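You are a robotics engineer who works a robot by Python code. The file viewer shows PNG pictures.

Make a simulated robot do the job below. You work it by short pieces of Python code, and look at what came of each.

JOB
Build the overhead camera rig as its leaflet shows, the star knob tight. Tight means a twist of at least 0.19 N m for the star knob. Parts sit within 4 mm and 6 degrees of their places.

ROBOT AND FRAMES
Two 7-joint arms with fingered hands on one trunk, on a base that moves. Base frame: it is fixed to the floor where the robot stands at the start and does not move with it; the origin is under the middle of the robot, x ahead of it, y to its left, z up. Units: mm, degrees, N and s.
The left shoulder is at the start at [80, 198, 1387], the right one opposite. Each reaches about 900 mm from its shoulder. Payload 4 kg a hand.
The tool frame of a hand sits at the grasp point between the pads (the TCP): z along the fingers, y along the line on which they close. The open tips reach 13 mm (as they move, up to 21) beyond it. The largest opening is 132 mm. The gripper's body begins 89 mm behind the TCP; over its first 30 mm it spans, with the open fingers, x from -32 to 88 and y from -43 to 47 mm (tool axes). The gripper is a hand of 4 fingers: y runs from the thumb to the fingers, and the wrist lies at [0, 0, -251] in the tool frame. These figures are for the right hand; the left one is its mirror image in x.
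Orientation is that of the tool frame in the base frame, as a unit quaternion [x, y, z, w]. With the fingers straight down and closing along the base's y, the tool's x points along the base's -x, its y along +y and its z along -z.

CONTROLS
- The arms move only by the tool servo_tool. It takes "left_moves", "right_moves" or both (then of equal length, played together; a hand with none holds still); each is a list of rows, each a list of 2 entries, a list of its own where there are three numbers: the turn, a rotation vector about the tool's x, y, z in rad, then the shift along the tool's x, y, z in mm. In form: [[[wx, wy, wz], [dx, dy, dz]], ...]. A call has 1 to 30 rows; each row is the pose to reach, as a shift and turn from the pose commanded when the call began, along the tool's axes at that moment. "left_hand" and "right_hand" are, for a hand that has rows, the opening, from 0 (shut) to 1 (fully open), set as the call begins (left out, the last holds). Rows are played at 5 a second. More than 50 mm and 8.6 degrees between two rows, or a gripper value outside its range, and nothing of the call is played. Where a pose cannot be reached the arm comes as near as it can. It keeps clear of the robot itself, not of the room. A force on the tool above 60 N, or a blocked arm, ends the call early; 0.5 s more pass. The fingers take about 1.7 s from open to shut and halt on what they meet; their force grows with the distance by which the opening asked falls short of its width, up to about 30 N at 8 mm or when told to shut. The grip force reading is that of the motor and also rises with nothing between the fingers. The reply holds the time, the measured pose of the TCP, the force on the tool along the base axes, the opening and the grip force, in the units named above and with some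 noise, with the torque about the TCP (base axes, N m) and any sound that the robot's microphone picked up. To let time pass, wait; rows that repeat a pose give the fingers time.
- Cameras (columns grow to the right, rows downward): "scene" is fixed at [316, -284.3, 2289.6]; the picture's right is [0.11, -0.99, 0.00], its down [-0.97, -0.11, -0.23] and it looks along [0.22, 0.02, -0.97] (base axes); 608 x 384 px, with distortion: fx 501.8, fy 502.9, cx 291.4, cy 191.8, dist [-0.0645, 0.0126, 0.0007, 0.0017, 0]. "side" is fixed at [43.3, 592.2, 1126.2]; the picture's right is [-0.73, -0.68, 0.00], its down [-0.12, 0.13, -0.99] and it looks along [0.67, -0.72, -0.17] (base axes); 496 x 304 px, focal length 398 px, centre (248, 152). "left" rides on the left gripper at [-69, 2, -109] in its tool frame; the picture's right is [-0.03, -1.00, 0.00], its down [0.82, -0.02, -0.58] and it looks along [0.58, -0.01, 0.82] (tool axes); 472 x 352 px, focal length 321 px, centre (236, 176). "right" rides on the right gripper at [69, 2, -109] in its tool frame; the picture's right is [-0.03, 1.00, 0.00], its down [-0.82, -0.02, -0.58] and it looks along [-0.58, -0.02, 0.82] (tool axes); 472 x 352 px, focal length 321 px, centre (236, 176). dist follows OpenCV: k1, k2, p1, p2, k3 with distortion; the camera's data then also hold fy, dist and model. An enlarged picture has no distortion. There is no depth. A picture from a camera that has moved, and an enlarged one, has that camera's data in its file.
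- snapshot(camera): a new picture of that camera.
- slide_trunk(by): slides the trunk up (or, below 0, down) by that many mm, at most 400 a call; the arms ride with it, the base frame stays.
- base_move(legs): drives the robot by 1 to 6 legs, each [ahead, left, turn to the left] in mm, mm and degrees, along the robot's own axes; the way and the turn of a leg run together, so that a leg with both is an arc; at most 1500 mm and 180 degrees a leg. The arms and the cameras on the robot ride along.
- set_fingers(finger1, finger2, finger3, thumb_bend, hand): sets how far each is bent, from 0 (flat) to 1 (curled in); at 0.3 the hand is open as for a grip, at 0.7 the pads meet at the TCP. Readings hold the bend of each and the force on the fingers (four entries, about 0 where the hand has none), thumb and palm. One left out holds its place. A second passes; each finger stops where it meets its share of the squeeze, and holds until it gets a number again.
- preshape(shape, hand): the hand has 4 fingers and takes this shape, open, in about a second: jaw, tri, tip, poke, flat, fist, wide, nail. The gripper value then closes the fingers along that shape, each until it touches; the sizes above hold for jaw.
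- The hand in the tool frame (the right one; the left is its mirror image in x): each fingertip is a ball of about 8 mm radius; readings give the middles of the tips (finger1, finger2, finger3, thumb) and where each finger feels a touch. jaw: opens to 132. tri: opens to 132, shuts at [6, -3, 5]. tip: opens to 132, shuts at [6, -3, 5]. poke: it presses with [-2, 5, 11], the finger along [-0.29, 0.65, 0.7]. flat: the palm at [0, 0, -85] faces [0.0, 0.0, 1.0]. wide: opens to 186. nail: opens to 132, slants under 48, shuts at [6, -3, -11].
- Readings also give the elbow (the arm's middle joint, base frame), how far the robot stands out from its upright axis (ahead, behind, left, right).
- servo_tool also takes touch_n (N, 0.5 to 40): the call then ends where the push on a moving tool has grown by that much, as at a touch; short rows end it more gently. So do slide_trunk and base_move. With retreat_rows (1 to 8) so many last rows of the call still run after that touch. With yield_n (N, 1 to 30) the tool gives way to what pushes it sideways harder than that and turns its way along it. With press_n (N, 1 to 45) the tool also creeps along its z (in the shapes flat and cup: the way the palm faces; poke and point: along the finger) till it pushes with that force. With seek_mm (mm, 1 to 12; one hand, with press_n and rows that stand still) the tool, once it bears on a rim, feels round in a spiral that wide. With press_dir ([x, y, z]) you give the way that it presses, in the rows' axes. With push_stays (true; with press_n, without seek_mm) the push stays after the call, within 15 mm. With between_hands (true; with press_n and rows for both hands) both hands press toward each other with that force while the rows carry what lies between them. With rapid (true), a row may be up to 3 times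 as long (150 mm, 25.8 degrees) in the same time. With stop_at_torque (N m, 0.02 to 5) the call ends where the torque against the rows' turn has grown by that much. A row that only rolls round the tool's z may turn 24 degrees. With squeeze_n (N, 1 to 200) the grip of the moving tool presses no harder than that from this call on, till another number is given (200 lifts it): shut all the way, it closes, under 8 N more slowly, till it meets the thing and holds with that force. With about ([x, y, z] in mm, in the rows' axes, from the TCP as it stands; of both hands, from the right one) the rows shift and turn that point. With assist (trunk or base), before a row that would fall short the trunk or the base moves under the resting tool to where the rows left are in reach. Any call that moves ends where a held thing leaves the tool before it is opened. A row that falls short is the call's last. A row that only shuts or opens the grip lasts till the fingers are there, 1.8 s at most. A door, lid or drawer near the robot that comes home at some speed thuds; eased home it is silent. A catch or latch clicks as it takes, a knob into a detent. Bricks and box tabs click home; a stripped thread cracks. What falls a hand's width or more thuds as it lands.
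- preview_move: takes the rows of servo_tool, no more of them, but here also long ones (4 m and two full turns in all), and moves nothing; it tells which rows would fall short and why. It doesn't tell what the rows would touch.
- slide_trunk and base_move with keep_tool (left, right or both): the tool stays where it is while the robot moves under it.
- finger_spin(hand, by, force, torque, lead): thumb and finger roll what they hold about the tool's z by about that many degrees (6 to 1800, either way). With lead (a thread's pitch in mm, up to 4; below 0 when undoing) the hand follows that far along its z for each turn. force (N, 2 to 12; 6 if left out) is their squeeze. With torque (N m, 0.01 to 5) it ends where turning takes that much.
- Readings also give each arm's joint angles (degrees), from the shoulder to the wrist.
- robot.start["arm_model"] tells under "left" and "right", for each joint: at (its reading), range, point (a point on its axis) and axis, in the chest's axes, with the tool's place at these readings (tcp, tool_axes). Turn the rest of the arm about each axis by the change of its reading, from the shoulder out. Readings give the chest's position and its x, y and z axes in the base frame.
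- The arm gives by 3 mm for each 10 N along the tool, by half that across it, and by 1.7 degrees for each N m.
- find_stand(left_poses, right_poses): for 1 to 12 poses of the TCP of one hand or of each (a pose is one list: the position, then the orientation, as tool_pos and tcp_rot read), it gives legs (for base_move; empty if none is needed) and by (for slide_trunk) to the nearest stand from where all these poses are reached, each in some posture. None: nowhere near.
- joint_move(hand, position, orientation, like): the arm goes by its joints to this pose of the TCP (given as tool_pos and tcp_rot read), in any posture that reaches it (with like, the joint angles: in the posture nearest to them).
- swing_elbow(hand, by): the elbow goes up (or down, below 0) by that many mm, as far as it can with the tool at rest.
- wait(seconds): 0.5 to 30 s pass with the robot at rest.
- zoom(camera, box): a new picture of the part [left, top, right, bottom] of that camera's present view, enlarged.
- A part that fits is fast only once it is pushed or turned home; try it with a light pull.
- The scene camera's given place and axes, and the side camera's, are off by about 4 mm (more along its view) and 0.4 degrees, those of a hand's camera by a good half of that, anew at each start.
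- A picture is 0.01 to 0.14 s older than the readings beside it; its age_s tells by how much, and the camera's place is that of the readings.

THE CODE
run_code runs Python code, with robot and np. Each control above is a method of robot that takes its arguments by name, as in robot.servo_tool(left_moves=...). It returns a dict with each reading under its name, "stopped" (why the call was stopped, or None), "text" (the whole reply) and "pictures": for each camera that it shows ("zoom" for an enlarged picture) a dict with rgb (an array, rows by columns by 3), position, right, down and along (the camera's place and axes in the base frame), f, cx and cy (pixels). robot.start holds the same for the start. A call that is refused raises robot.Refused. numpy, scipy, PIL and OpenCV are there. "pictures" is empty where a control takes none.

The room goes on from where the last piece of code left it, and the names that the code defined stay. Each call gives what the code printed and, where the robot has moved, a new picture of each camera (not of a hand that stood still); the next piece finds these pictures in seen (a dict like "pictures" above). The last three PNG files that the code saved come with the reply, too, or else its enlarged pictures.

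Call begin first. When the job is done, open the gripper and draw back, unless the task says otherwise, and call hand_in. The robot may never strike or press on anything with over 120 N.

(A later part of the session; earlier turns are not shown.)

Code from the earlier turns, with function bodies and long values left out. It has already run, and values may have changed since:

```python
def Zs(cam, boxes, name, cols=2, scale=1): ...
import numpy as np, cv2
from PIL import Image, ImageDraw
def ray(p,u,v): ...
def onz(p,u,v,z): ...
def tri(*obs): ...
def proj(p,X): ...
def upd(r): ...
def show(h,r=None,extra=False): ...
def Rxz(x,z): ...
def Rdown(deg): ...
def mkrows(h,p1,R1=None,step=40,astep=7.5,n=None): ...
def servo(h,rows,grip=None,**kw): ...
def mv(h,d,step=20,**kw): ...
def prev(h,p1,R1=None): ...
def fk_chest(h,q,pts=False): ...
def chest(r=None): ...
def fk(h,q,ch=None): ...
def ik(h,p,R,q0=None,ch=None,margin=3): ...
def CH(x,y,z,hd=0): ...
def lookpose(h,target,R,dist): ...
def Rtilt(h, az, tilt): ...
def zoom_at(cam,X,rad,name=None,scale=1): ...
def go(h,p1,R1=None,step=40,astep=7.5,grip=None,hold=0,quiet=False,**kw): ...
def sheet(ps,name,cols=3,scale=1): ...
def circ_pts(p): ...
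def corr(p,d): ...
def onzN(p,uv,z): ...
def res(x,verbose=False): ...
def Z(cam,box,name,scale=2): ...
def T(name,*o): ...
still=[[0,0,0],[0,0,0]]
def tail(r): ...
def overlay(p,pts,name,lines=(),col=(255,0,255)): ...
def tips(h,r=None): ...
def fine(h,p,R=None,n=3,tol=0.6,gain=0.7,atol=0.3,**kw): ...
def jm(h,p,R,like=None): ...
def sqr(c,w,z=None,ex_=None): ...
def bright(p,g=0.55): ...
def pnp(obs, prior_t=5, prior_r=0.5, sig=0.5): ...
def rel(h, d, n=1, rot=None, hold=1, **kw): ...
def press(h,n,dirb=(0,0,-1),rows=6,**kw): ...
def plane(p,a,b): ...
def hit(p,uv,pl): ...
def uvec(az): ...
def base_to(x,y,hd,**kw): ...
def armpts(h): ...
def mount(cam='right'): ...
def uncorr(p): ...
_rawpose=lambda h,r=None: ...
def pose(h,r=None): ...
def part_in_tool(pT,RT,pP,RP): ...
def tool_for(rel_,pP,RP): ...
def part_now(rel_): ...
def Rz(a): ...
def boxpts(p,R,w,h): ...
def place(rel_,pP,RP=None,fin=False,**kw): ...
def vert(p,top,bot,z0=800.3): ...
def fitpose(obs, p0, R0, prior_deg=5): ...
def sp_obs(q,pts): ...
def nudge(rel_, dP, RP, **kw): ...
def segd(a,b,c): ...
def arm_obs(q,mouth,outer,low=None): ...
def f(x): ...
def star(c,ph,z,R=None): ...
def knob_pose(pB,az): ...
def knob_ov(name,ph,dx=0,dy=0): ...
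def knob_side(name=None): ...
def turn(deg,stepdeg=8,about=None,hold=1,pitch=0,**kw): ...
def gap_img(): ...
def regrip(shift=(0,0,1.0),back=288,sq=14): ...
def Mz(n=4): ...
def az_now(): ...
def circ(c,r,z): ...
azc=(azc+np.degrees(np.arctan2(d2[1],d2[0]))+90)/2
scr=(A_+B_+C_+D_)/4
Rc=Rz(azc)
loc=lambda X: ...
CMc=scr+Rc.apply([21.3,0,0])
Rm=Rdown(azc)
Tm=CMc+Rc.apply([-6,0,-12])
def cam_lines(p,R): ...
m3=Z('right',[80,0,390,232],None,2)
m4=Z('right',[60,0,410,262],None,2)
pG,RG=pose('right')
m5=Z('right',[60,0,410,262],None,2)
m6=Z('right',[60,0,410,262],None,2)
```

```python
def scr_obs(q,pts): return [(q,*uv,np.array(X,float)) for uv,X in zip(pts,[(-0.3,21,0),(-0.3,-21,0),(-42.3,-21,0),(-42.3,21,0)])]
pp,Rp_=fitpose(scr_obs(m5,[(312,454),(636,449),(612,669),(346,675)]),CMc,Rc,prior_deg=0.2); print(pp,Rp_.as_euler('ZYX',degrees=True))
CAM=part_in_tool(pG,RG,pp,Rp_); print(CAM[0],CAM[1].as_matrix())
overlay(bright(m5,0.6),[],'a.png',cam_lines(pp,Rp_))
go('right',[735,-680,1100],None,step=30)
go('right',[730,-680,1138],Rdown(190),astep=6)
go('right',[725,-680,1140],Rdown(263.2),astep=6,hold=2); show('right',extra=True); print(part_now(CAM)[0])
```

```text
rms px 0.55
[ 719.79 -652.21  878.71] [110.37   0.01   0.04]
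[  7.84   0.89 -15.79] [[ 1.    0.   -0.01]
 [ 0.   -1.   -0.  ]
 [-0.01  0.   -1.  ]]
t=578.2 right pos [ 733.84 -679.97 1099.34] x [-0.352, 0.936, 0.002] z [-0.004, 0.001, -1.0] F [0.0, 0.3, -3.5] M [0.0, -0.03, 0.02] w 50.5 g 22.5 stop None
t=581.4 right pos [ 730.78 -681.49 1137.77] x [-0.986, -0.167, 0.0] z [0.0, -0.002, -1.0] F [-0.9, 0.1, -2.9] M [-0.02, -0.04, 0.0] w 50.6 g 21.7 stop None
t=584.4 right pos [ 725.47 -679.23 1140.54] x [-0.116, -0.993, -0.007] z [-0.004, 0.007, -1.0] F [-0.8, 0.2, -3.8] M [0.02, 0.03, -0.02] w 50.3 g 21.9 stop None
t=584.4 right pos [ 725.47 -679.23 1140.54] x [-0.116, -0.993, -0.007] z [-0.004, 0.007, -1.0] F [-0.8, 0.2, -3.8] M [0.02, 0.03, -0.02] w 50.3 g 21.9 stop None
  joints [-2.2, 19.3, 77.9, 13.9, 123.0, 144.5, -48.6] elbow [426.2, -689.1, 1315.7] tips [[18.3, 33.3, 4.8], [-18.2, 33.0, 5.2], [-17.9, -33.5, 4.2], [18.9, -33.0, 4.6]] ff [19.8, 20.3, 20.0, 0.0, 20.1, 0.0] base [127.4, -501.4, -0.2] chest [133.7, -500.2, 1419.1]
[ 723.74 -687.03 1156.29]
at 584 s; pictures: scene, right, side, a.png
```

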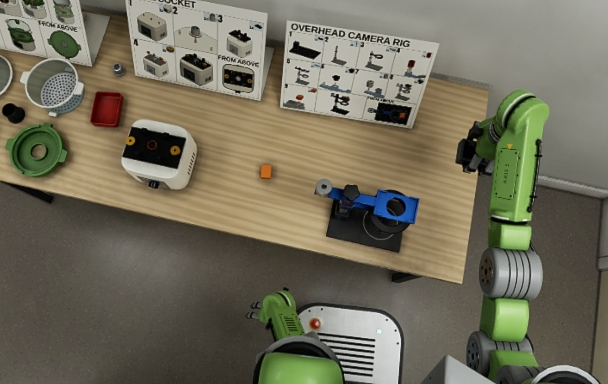

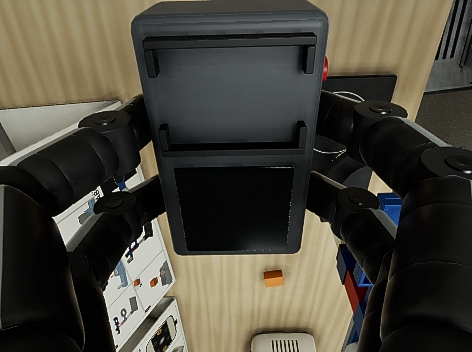

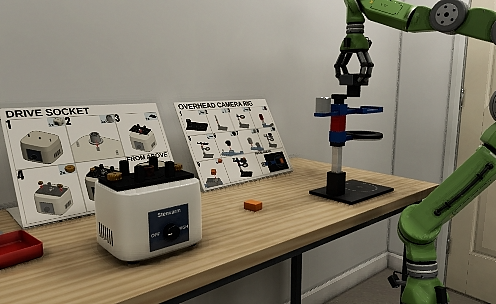

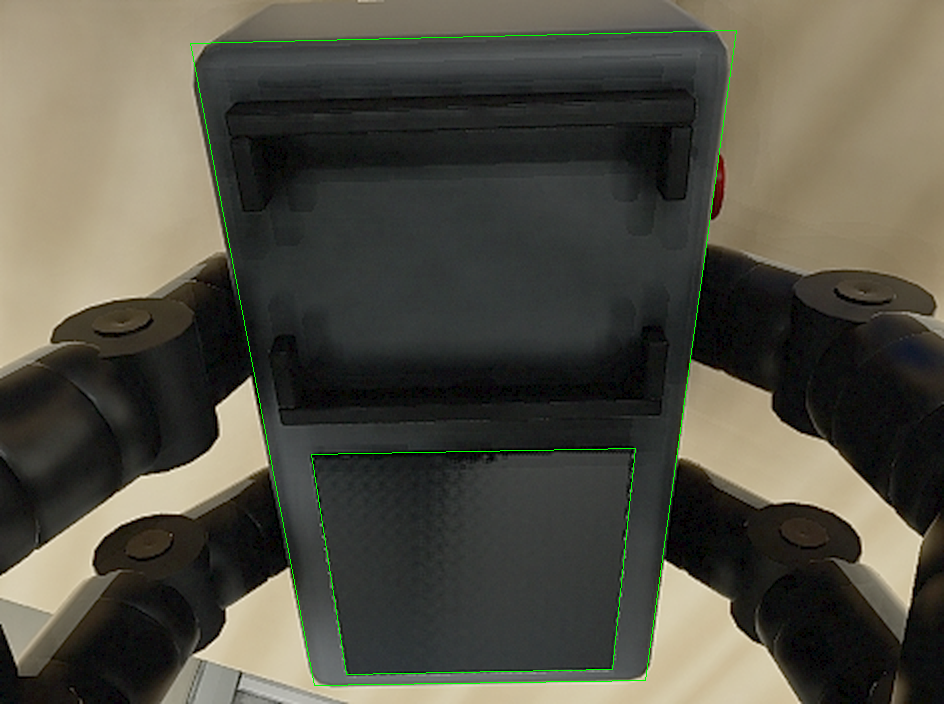

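```python
base_to(35,-500,0); base_to(35,-370,0); print(part_now(CAM)[0])
TR=np.array([595.6,-515.0,1049.]); Rt=Rz(263.2); ut=uvec(263.2); vt=uvec(353.2)
place(CAM,TR+vt*62+ut*18+[0,0,105],Rt,step=15,hold=3); show('right',extra=True)
def tray_lines(c,az,z=1057):
    R=Rz(az); c=np.array([c[0],c[1],z]); L=lambda pts:[c+R.apply(x) for x in pts]
    return [L([(51.7,31.8,0),(51.7,-31.8,0),(-51.7,-31.8,0),(-51.7,31.8,0),(51.7,31.8,0)]),L([(48.2,28.3,0),(48.2,-28.3,0),(-48.2,-28.3,0),(-48.2,28.3,0),(48.2,28.3,0)])]
m7=Z('right',[290,0,450,120],None,2); overlay(bright(m7,0.8),[],'a.png',tray_lines(TR,263.2))
t3s=zoom_at('side',TR+[20,0,45],70,None,2); overlay(bright(t3s,0.7),[],'b.png',tray_lines(TR,263.2)+cam_lines(*part_now(CAM)));
```

```text
base [34.8, -497.6, -0.4] None 
base [35.0, -369.8, -0.3] None 
[ 629.08 -554.11 1156.12]
  !! off 3.5 0.3
t=589.7 right pos [ 656.95 -535.78 1137.06] x [-0.119, -0.993, -0.004] z [-0.001, 0.004, -1.0] F [0.1, 0.2, -2.8] M [-0.01, -0.01, 0.01] w 50.5 g 22.1 stop None
   part [ 655.16 -543.53 1152.82] [-97.05  -0.08  -0.12]
t=589.7 right pos [ 656.95 -535.78 1137.06] x [-0.119, -0.993, -0.004] z [-0.001, 0.004, -1.0] F [0.1, 0.2, -2.8] M [-0.01, -0.01, 0.01] w 50.5 g 22.1 stop None
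  joints [-3.6, 27.5, 67.9, 14.4, 125.1, 141.7, -45.0] elbow [356.0, -554.3, 1321.4] tips [[18.3, 33.3, 4.8], [-18.2, 33.0, 5.2], [-17.9, -33.5, 4.2], [18.9, -33.0, 4.6]] ff [19.7, 20.3, 20.0, 0.0, 20.0, 0.0] base [34.9, -370.0, -0.3] chest [40.5, -371.2, 1417.8]
at 590 s; pictures: scene, right, left, side, a.png, b.png
```

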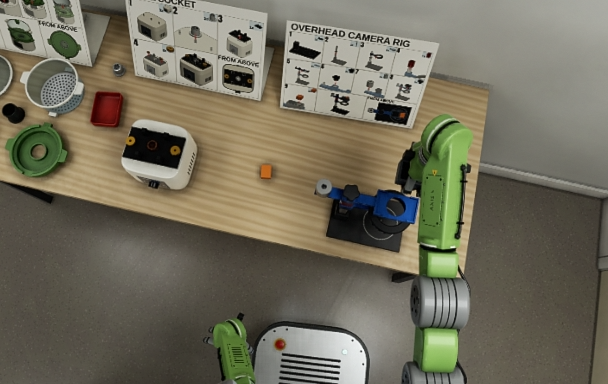

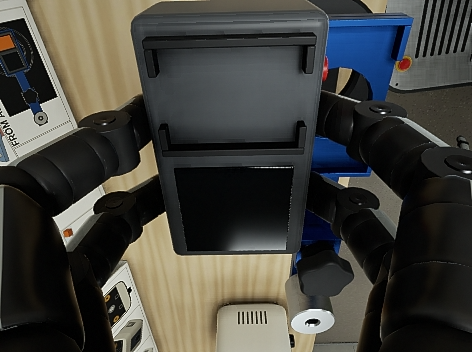

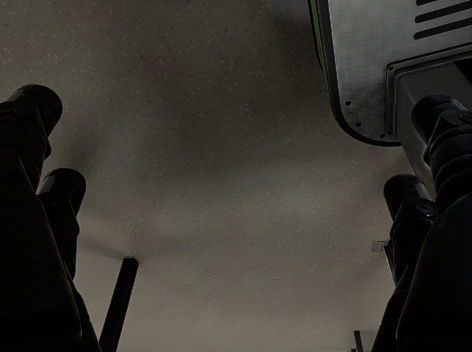

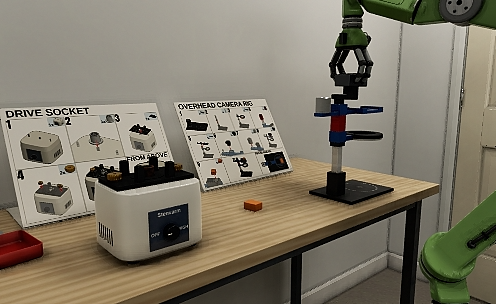

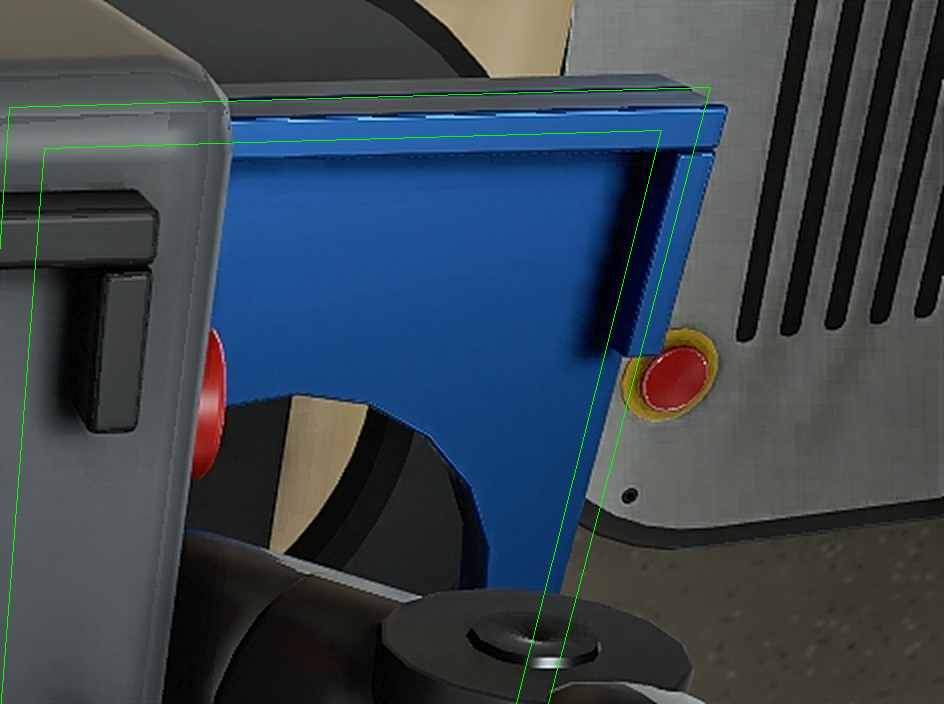

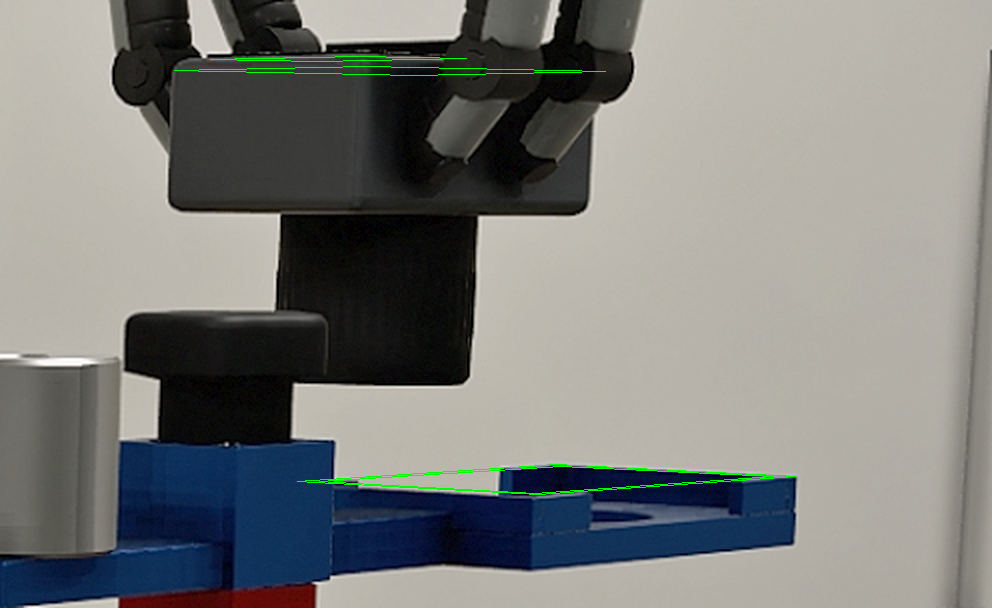

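```python
cn=onz(m7,727,105,1057); trc=cn-Rt.apply([51.7,-31.8,0]); print(trc)
pp,Rp_=part_now(CAM); d_=trc-pp; print(d_)
nudge(CAM,[d_[0],d_[1],0],Rt,n=6,hold=2)
rel('right',[0,0,-22],n=6,hold=2,touch_n=3); print(part_now(CAM)[0],part_now(CAM)[1].as_euler('ZYX',degrees=True))
m8=Z('right',[60,0,410,262],None,2); overlay(bright(m8,0.7),[],'a.png',tray_lines(trc,263.2))
t3s=zoom_at('side',TR+[0,0,30],55,None,2); overlay(bright(t3s,0.7),[],'b.png');
```

```text
[ 593.91 -513.31 1057.  ]
[-61.26  30.21 -95.82]
t=591.8 right pos [ 595.51 -505.06 1138.06] x [-0.107, -0.994, -0.01] z [-0.001, 0.01, -1.0] F [-0.8, 0.5, -3.8] M [0.01, -0.03, 0.01] w 50.5 g 22.1 stop None
t=593.9 right pos [ 596.51 -506.26 1116.46] x [-0.107, -0.994, -0.01] z [-0.001, 0.01, -1.0] F [-0.3, 0.2, -3.3] M [0.02, 0.0, -0.03] w 50.5 g 21.8 stop None
[ 594.8  -514.11 1132.17] [-96.41   0.25  -0.13]
at 594 s; pictures: scene, right, side, a.png, b.png
```

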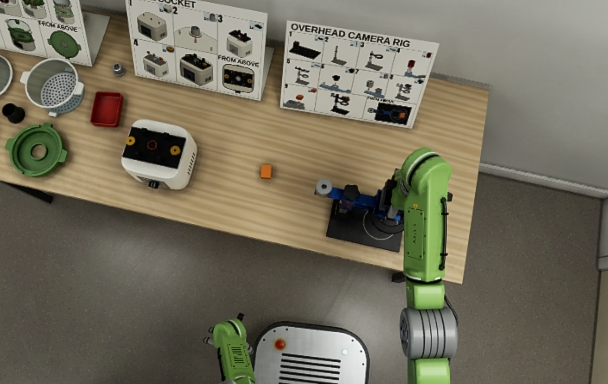

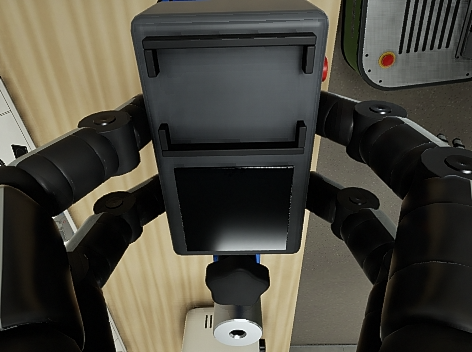

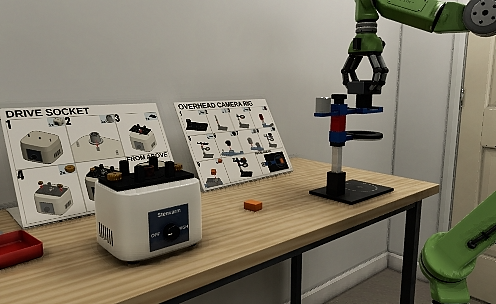

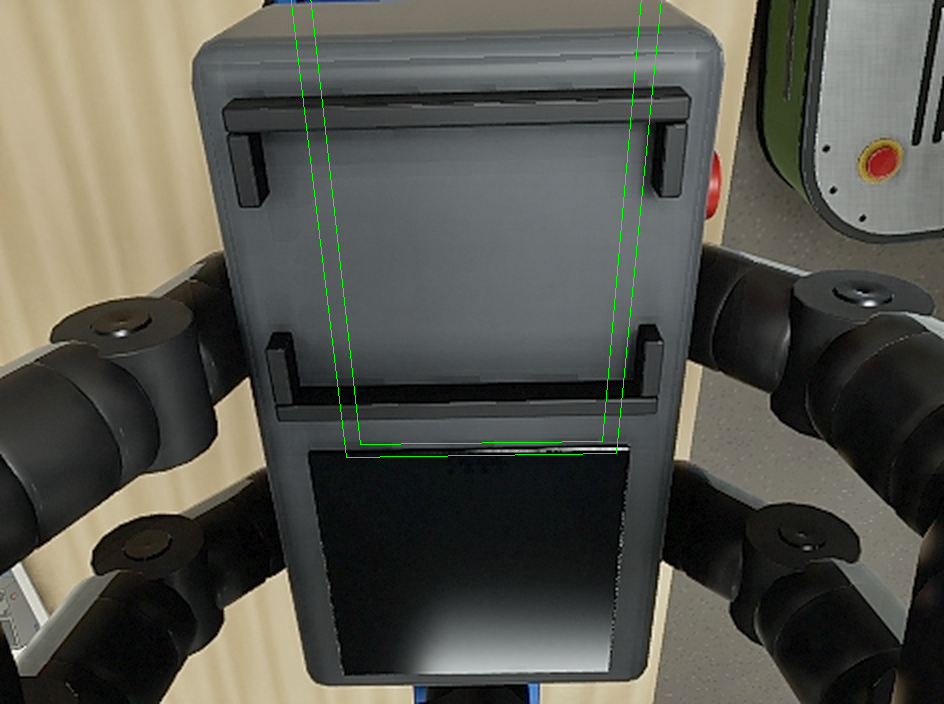

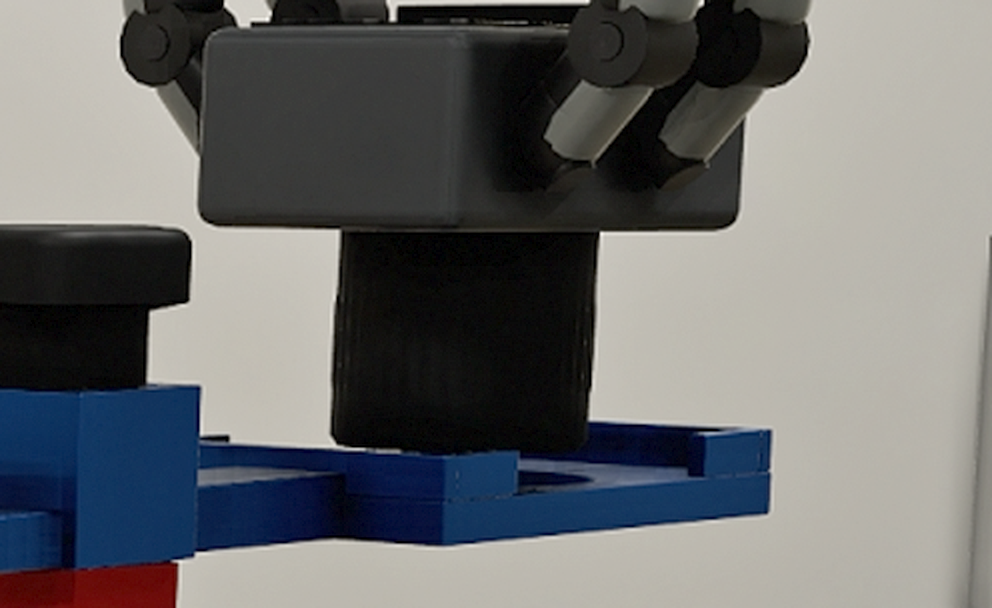

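```python
def slivers(name):
    a=Z('right',[145,0,195,20],None,1); b=Z('right',[280,0,330,20],None,1); c=Z('right',[200,235,280,295],None,1)
    sheet([overlay(bright(q,0.7),[],None,tray_lines(trc,263.2)+[[trc+Rt.apply([-120,12,-6]),trc+Rt.apply([-52,12,-6])],[trc+Rt.apply([-120,-12,-6]),trc+Rt.apply([-52,-12,-6])]]) for q in (a,b,c)],name,3)
slivers('a.png')
```

```text
at 594 s; pictures: a.png
```

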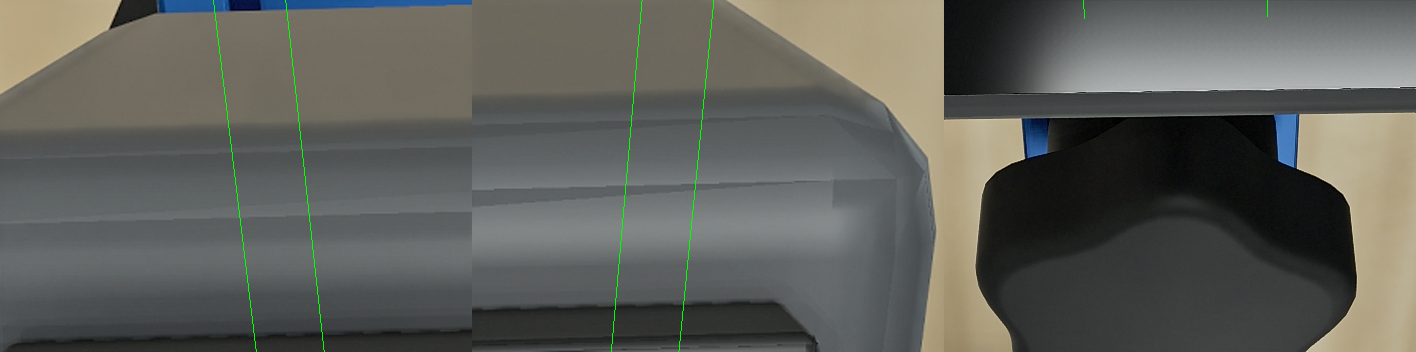

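```python
print(CAM, trc, TR, ut, vt)
print(part_now(CAM))
```

```text
(array([  7.84,   0.89, -15.79]), Rotation.from_matrix(array([[ 1.  ,  0.  , -0.01],
                            [ 0.  , -1.  , -0.  ],
                            [-0.01,  0.  , -1.  ]]))) [ 593.91 -513.31 1057.  ] [ 595.6 -515.  1049. ] [-0.12 -0.99  0.  ] [ 0.99 -0.12  0.  ]
(array([ 594.8 , -514.11, 1132.17]), Rotation.from_matrix(array([[-0.11,  0.99,  0.  ],
                            [-0.99, -0.11, -0.  ],
                            [-0.  , -0.  ,  1.  ]])))
at 594 s; pictures: none, as the robot has not moved
```

```python
nudge(CAM,[1.0,-0.8,0],Rt,hold=2)
print(part_now(CAM))
slivers('a.png')
q=zoom_at('side',np.array([595.6,-515,1075]),75,'b.png',2)
q=zoom_at('scene',np.array([595.6,-515,1075]),130,'c.png',2)
```

```text
t=595.0 right pos [ 597.27 -506.97 1116.16] x [-0.119, -0.993, -0.007] z [-0.001, 0.007, -1.0] F [-0.4, -0.2, -4.4] M [0.08, 0.02, 0.0] w 50.5 g 22.2 stop None
(array([ 595.48, -514.76, 1131.9 ]), Rotation.from_matrix(array([[-0.12,  0.99,  0.  ],
                            [-0.99, -0.12, -0.  ],
                            [-0.  , -0.  ,  1.  ]])))
at 595 s; pictures: scene, side, a.png, b.png, c.png
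```

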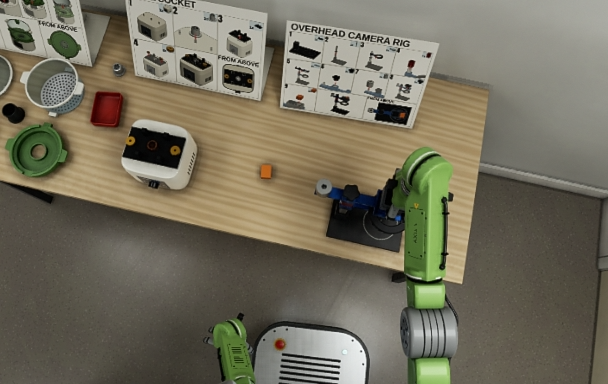

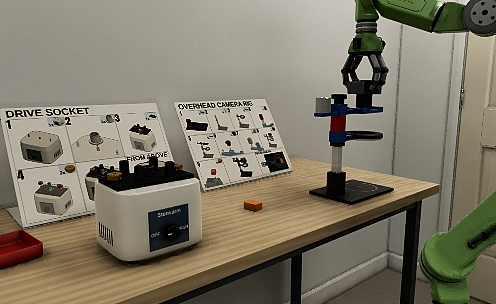

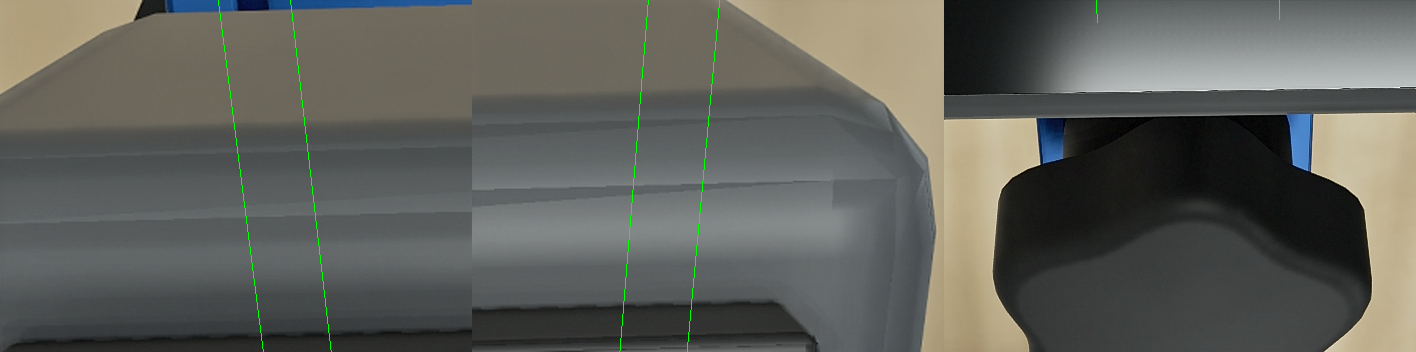

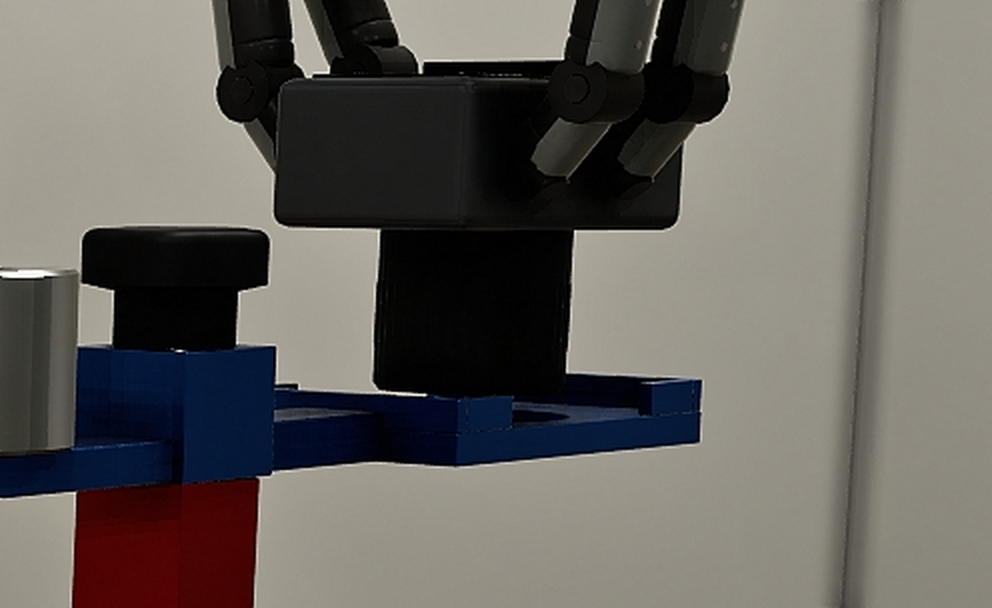

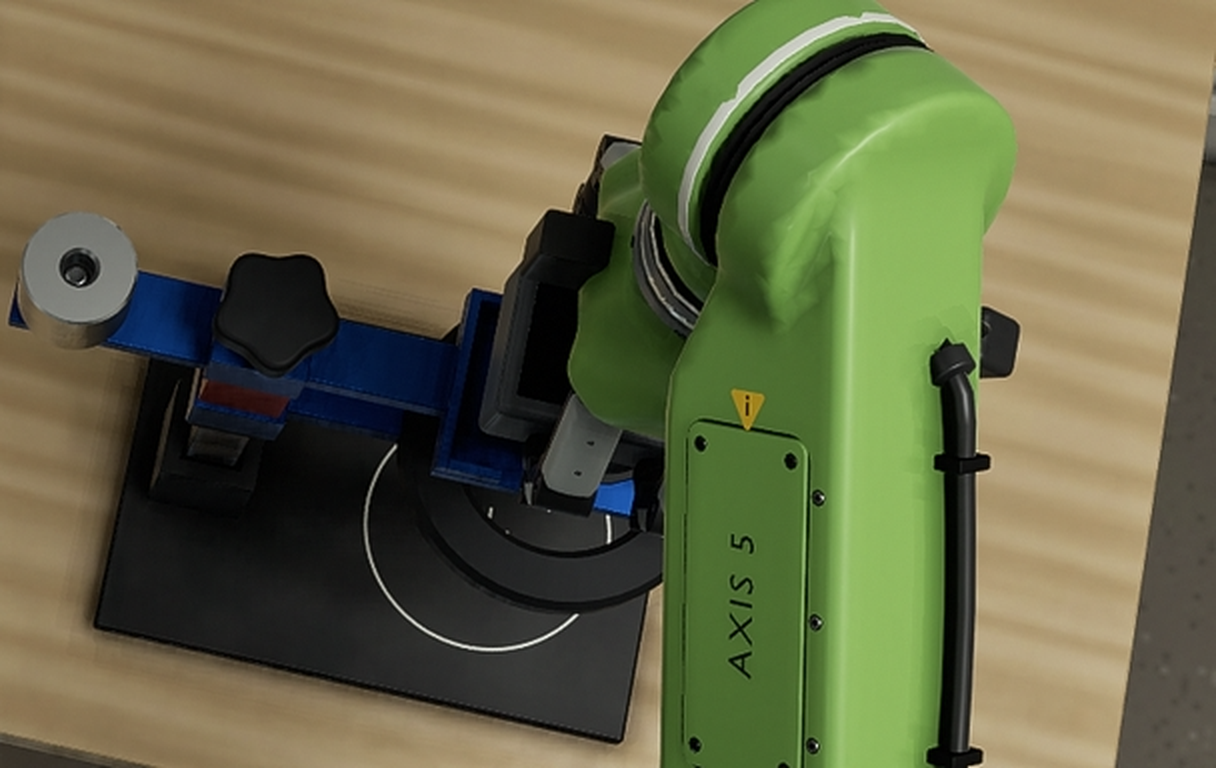

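```python
r=rel('right',[0,0,-16],n=10,hold=1,touch_n=3)
print(part_now(CAM)[0])
q=zoom_at('side',np.array([595.6,-515,1065]),60,None,2)
Image.fromarray(bright(q,0.6)['rgb'].astype(np.uint8)).save('b.png')
```

```text
t=597.7 right pos [ 597.47 -505.71 1101.52] x [-0.116, -0.993, -0.002] z [0.007, 0.001, -1.0] F [-0.1, -0.4, -2.6] M [0.03, 0.01, 0.02] w 50.5 g 22.3 stop None
[ 595.56 -513.41 1117.29]
at 598 s; pictures: scene, right, side, b.png
```

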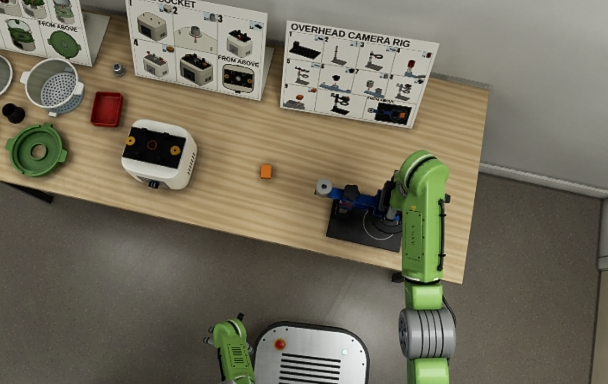

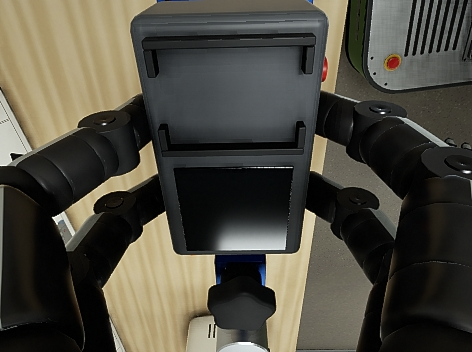

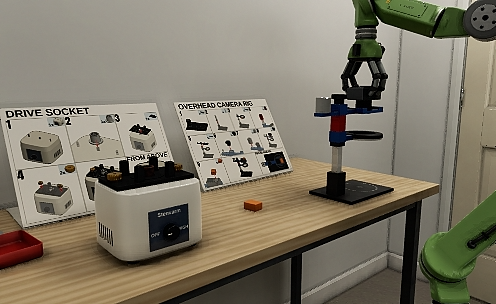

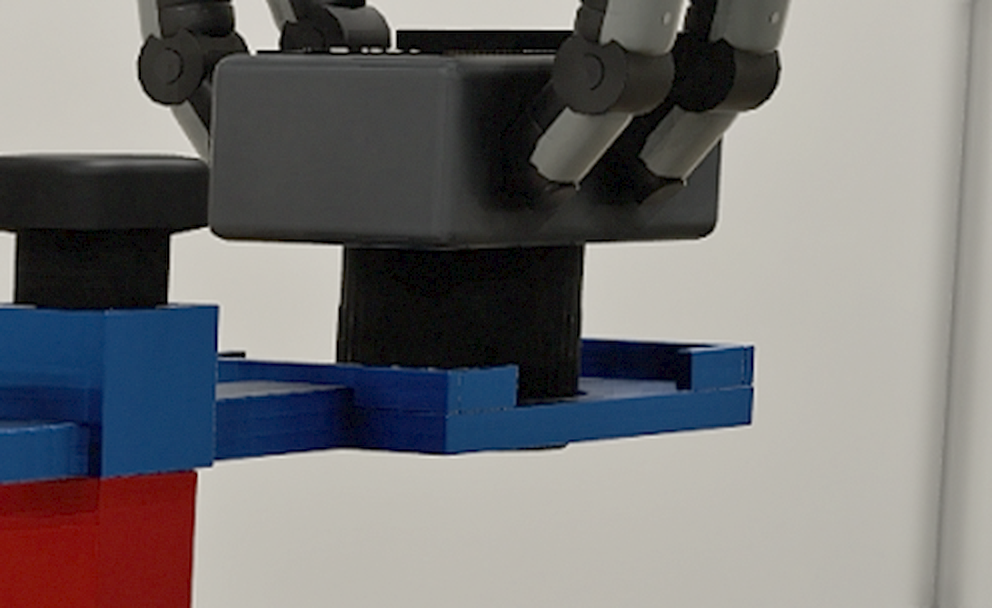

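```python
r=rel('right',[0,0,-19],n=10,hold=1,touch_n=3)
print(part_now(CAM)[0])
q=zoom_at('side',np.array([595.6,-515,1065]),55,None,2)
Image.fromarray(bright(q,0.6)['rgb'].astype(np.uint8)).save('b.png')
slivers('a.png')
```

```text
t=600.4 right pos [ 598.07 -505.91 1080.62] x [-0.116, -0.993, -0.002] z [0.007, 0.001, -1.0] F [0.6, -0.7, -4.2] M [0.0, -0.01, 0.02] w 50.2 g 22.1 stop None
[ 596.16 -513.61 1096.39]
at 600 s; pictures: scene, right, side, b.png, a.png
```

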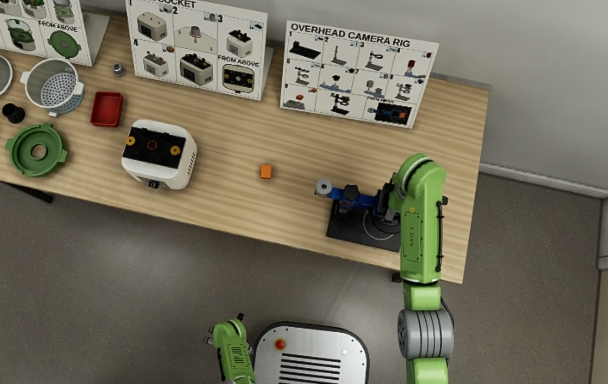

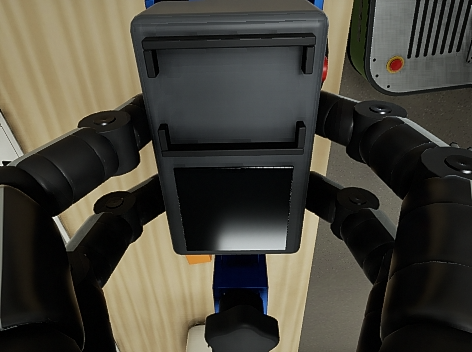

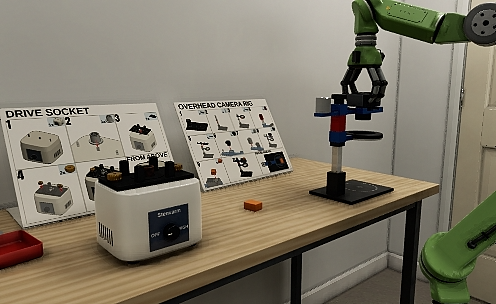

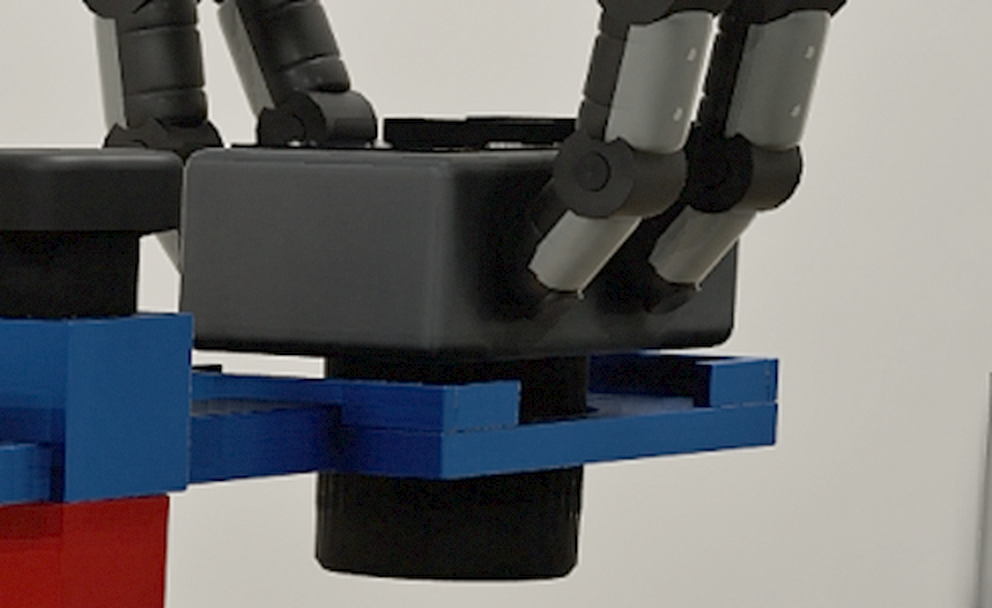

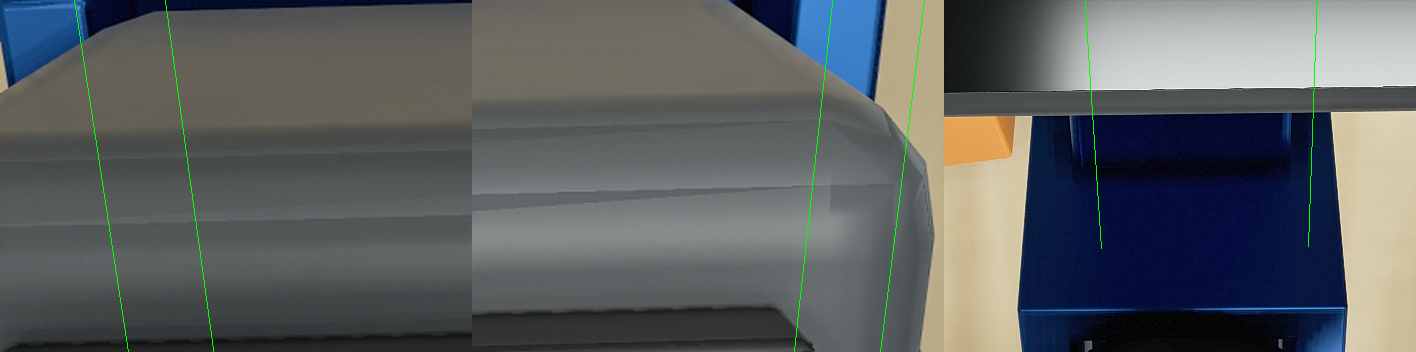

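```python
r=rel('right',[0,0,-16],n=16,hold=1,touch_n=5)
print(part_now(CAM)[0]); print(r['text'][-300:])
q=zoom_at('side',np.array([595.6,-515,1065]),55,None,2)
Image.fromarray(bright(q,0.6)['rgb'].astype(np.uint8)).save('b.png')
```

```text
t=603.2 right pos [ 598.91 -506.88 1075.07] x [-0.118, -0.993, -0.008] z [0.016, 0.006, -1.0] F [-0.5, -0.9, 0.2] M [0.09, -0.12, -0.02] w 50.4 g 21.9 stop stopped in row 11 (right hand): the force on the tool changed by as much as was asked; the commanded pose now lies on the row's line, as far along as the tool got
[ 596.85 -514.66 1090.78]
5.0]
chest position: [39.5, -370.5, 1418.7]
chest axes: [[1.0, -0.0037, -0.0016], [0.0037, 1.0, 0.0], [0.0016, 0.0, 1.0]]
stops so far: 1
stopped in row 11 (right hand): the force on the tool changed by as much as was asked; the commanded pose now lies on the row's line, as far along as the tool got
at 603 s; pictures: scene, right, side, b.png
```

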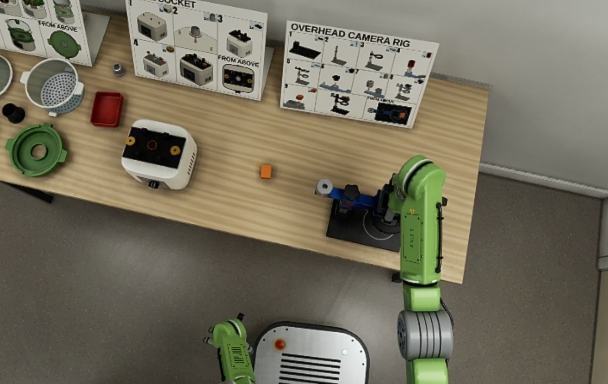

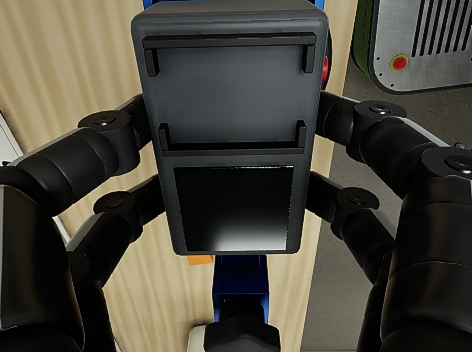

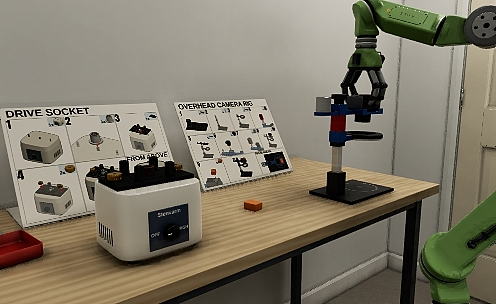

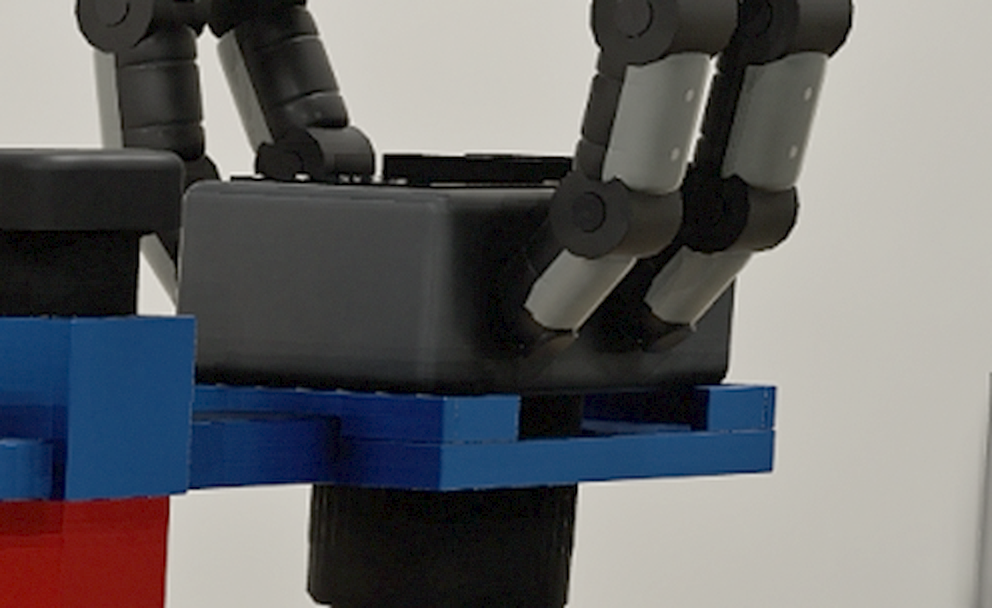

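```python
r=rel('right',[0,0,4],n=4,hold=2)
print(part_now(CAM)[0], part_now(CAM)[1].as_euler('ZYX',degrees=True))
q=zoom_at('side',np.array([595.6,-515,1065]),55,None,2)
Image.fromarray(bright(q,0.6)['rgb'].astype(np.uint8)).save('b.png')
slivers('a.png')
```

```text
t=604.9 right pos [ 597.63 -505.87 1076.29] x [-0.12, -0.993, -0.006] z [0.003, 0.005, -1.0] F [-0.4, -0.3, -2.7] M [0.01, -0.04, 0.01] w 50.4 g 22.1 stop None
[ 595.75 -513.63 1092.03] [-97.14   0.02   0.12]
at 605 s; pictures: scene, side, b.png, a.png
```

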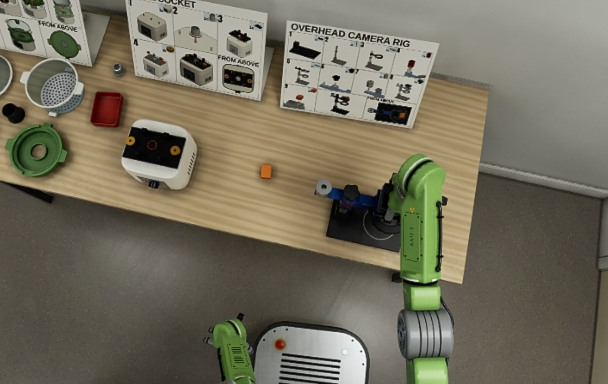

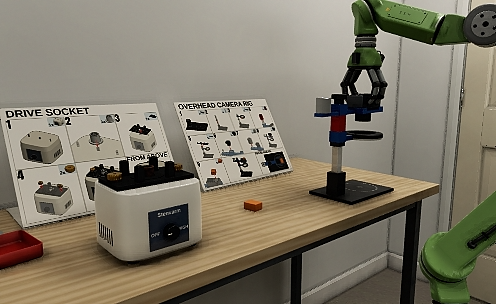

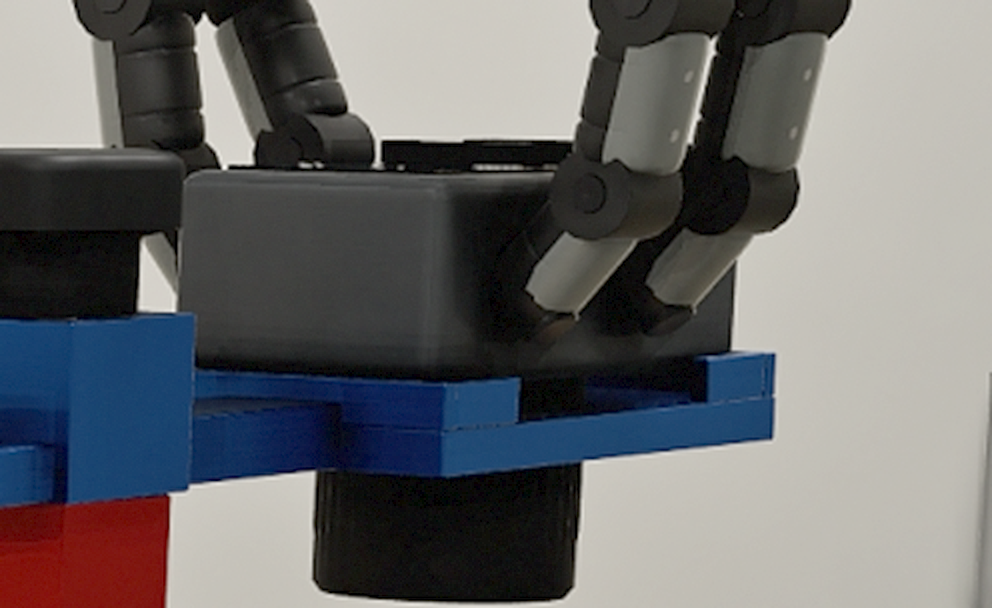

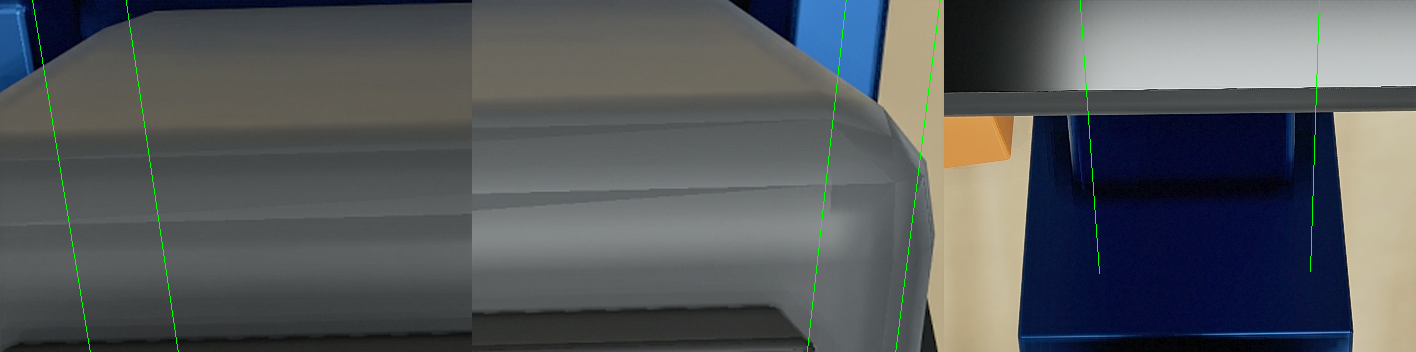

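```python
q=zoom_at('scene',np.array([590,-490,1060]),60,None,1)
print(q['rgb'].shape,q['f'])
Image.fromarray(bright(q,0.55)['rgb'].astype(np.uint8)).resize((1216,768),Image.LANCZOS).save('a.png')
q=zoom_at('side',np.array([570,-515,1058]),28,None,1)
Image.fromarray(bright(q,0.45)['rgb'].astype(np.uint8)).resize((992,608),Image.LANCZOS).save('b.png')
r=upd(robot.wait(seconds=2)); show('right')
```

```text
(384, 608, 3) 3991.8
t=606.9 right pos [ 597.73 -505.87 1076.19] x [-0.12, -0.993, -0.006] z [0.003, 0.005, -1.0] F [-0.5, -0.7, -3.6] M [0.01, 0.0, 0.0] w 50.4 g 22.0 stop None
at 607 s; pictures: scene, side, a.png, b.png
```

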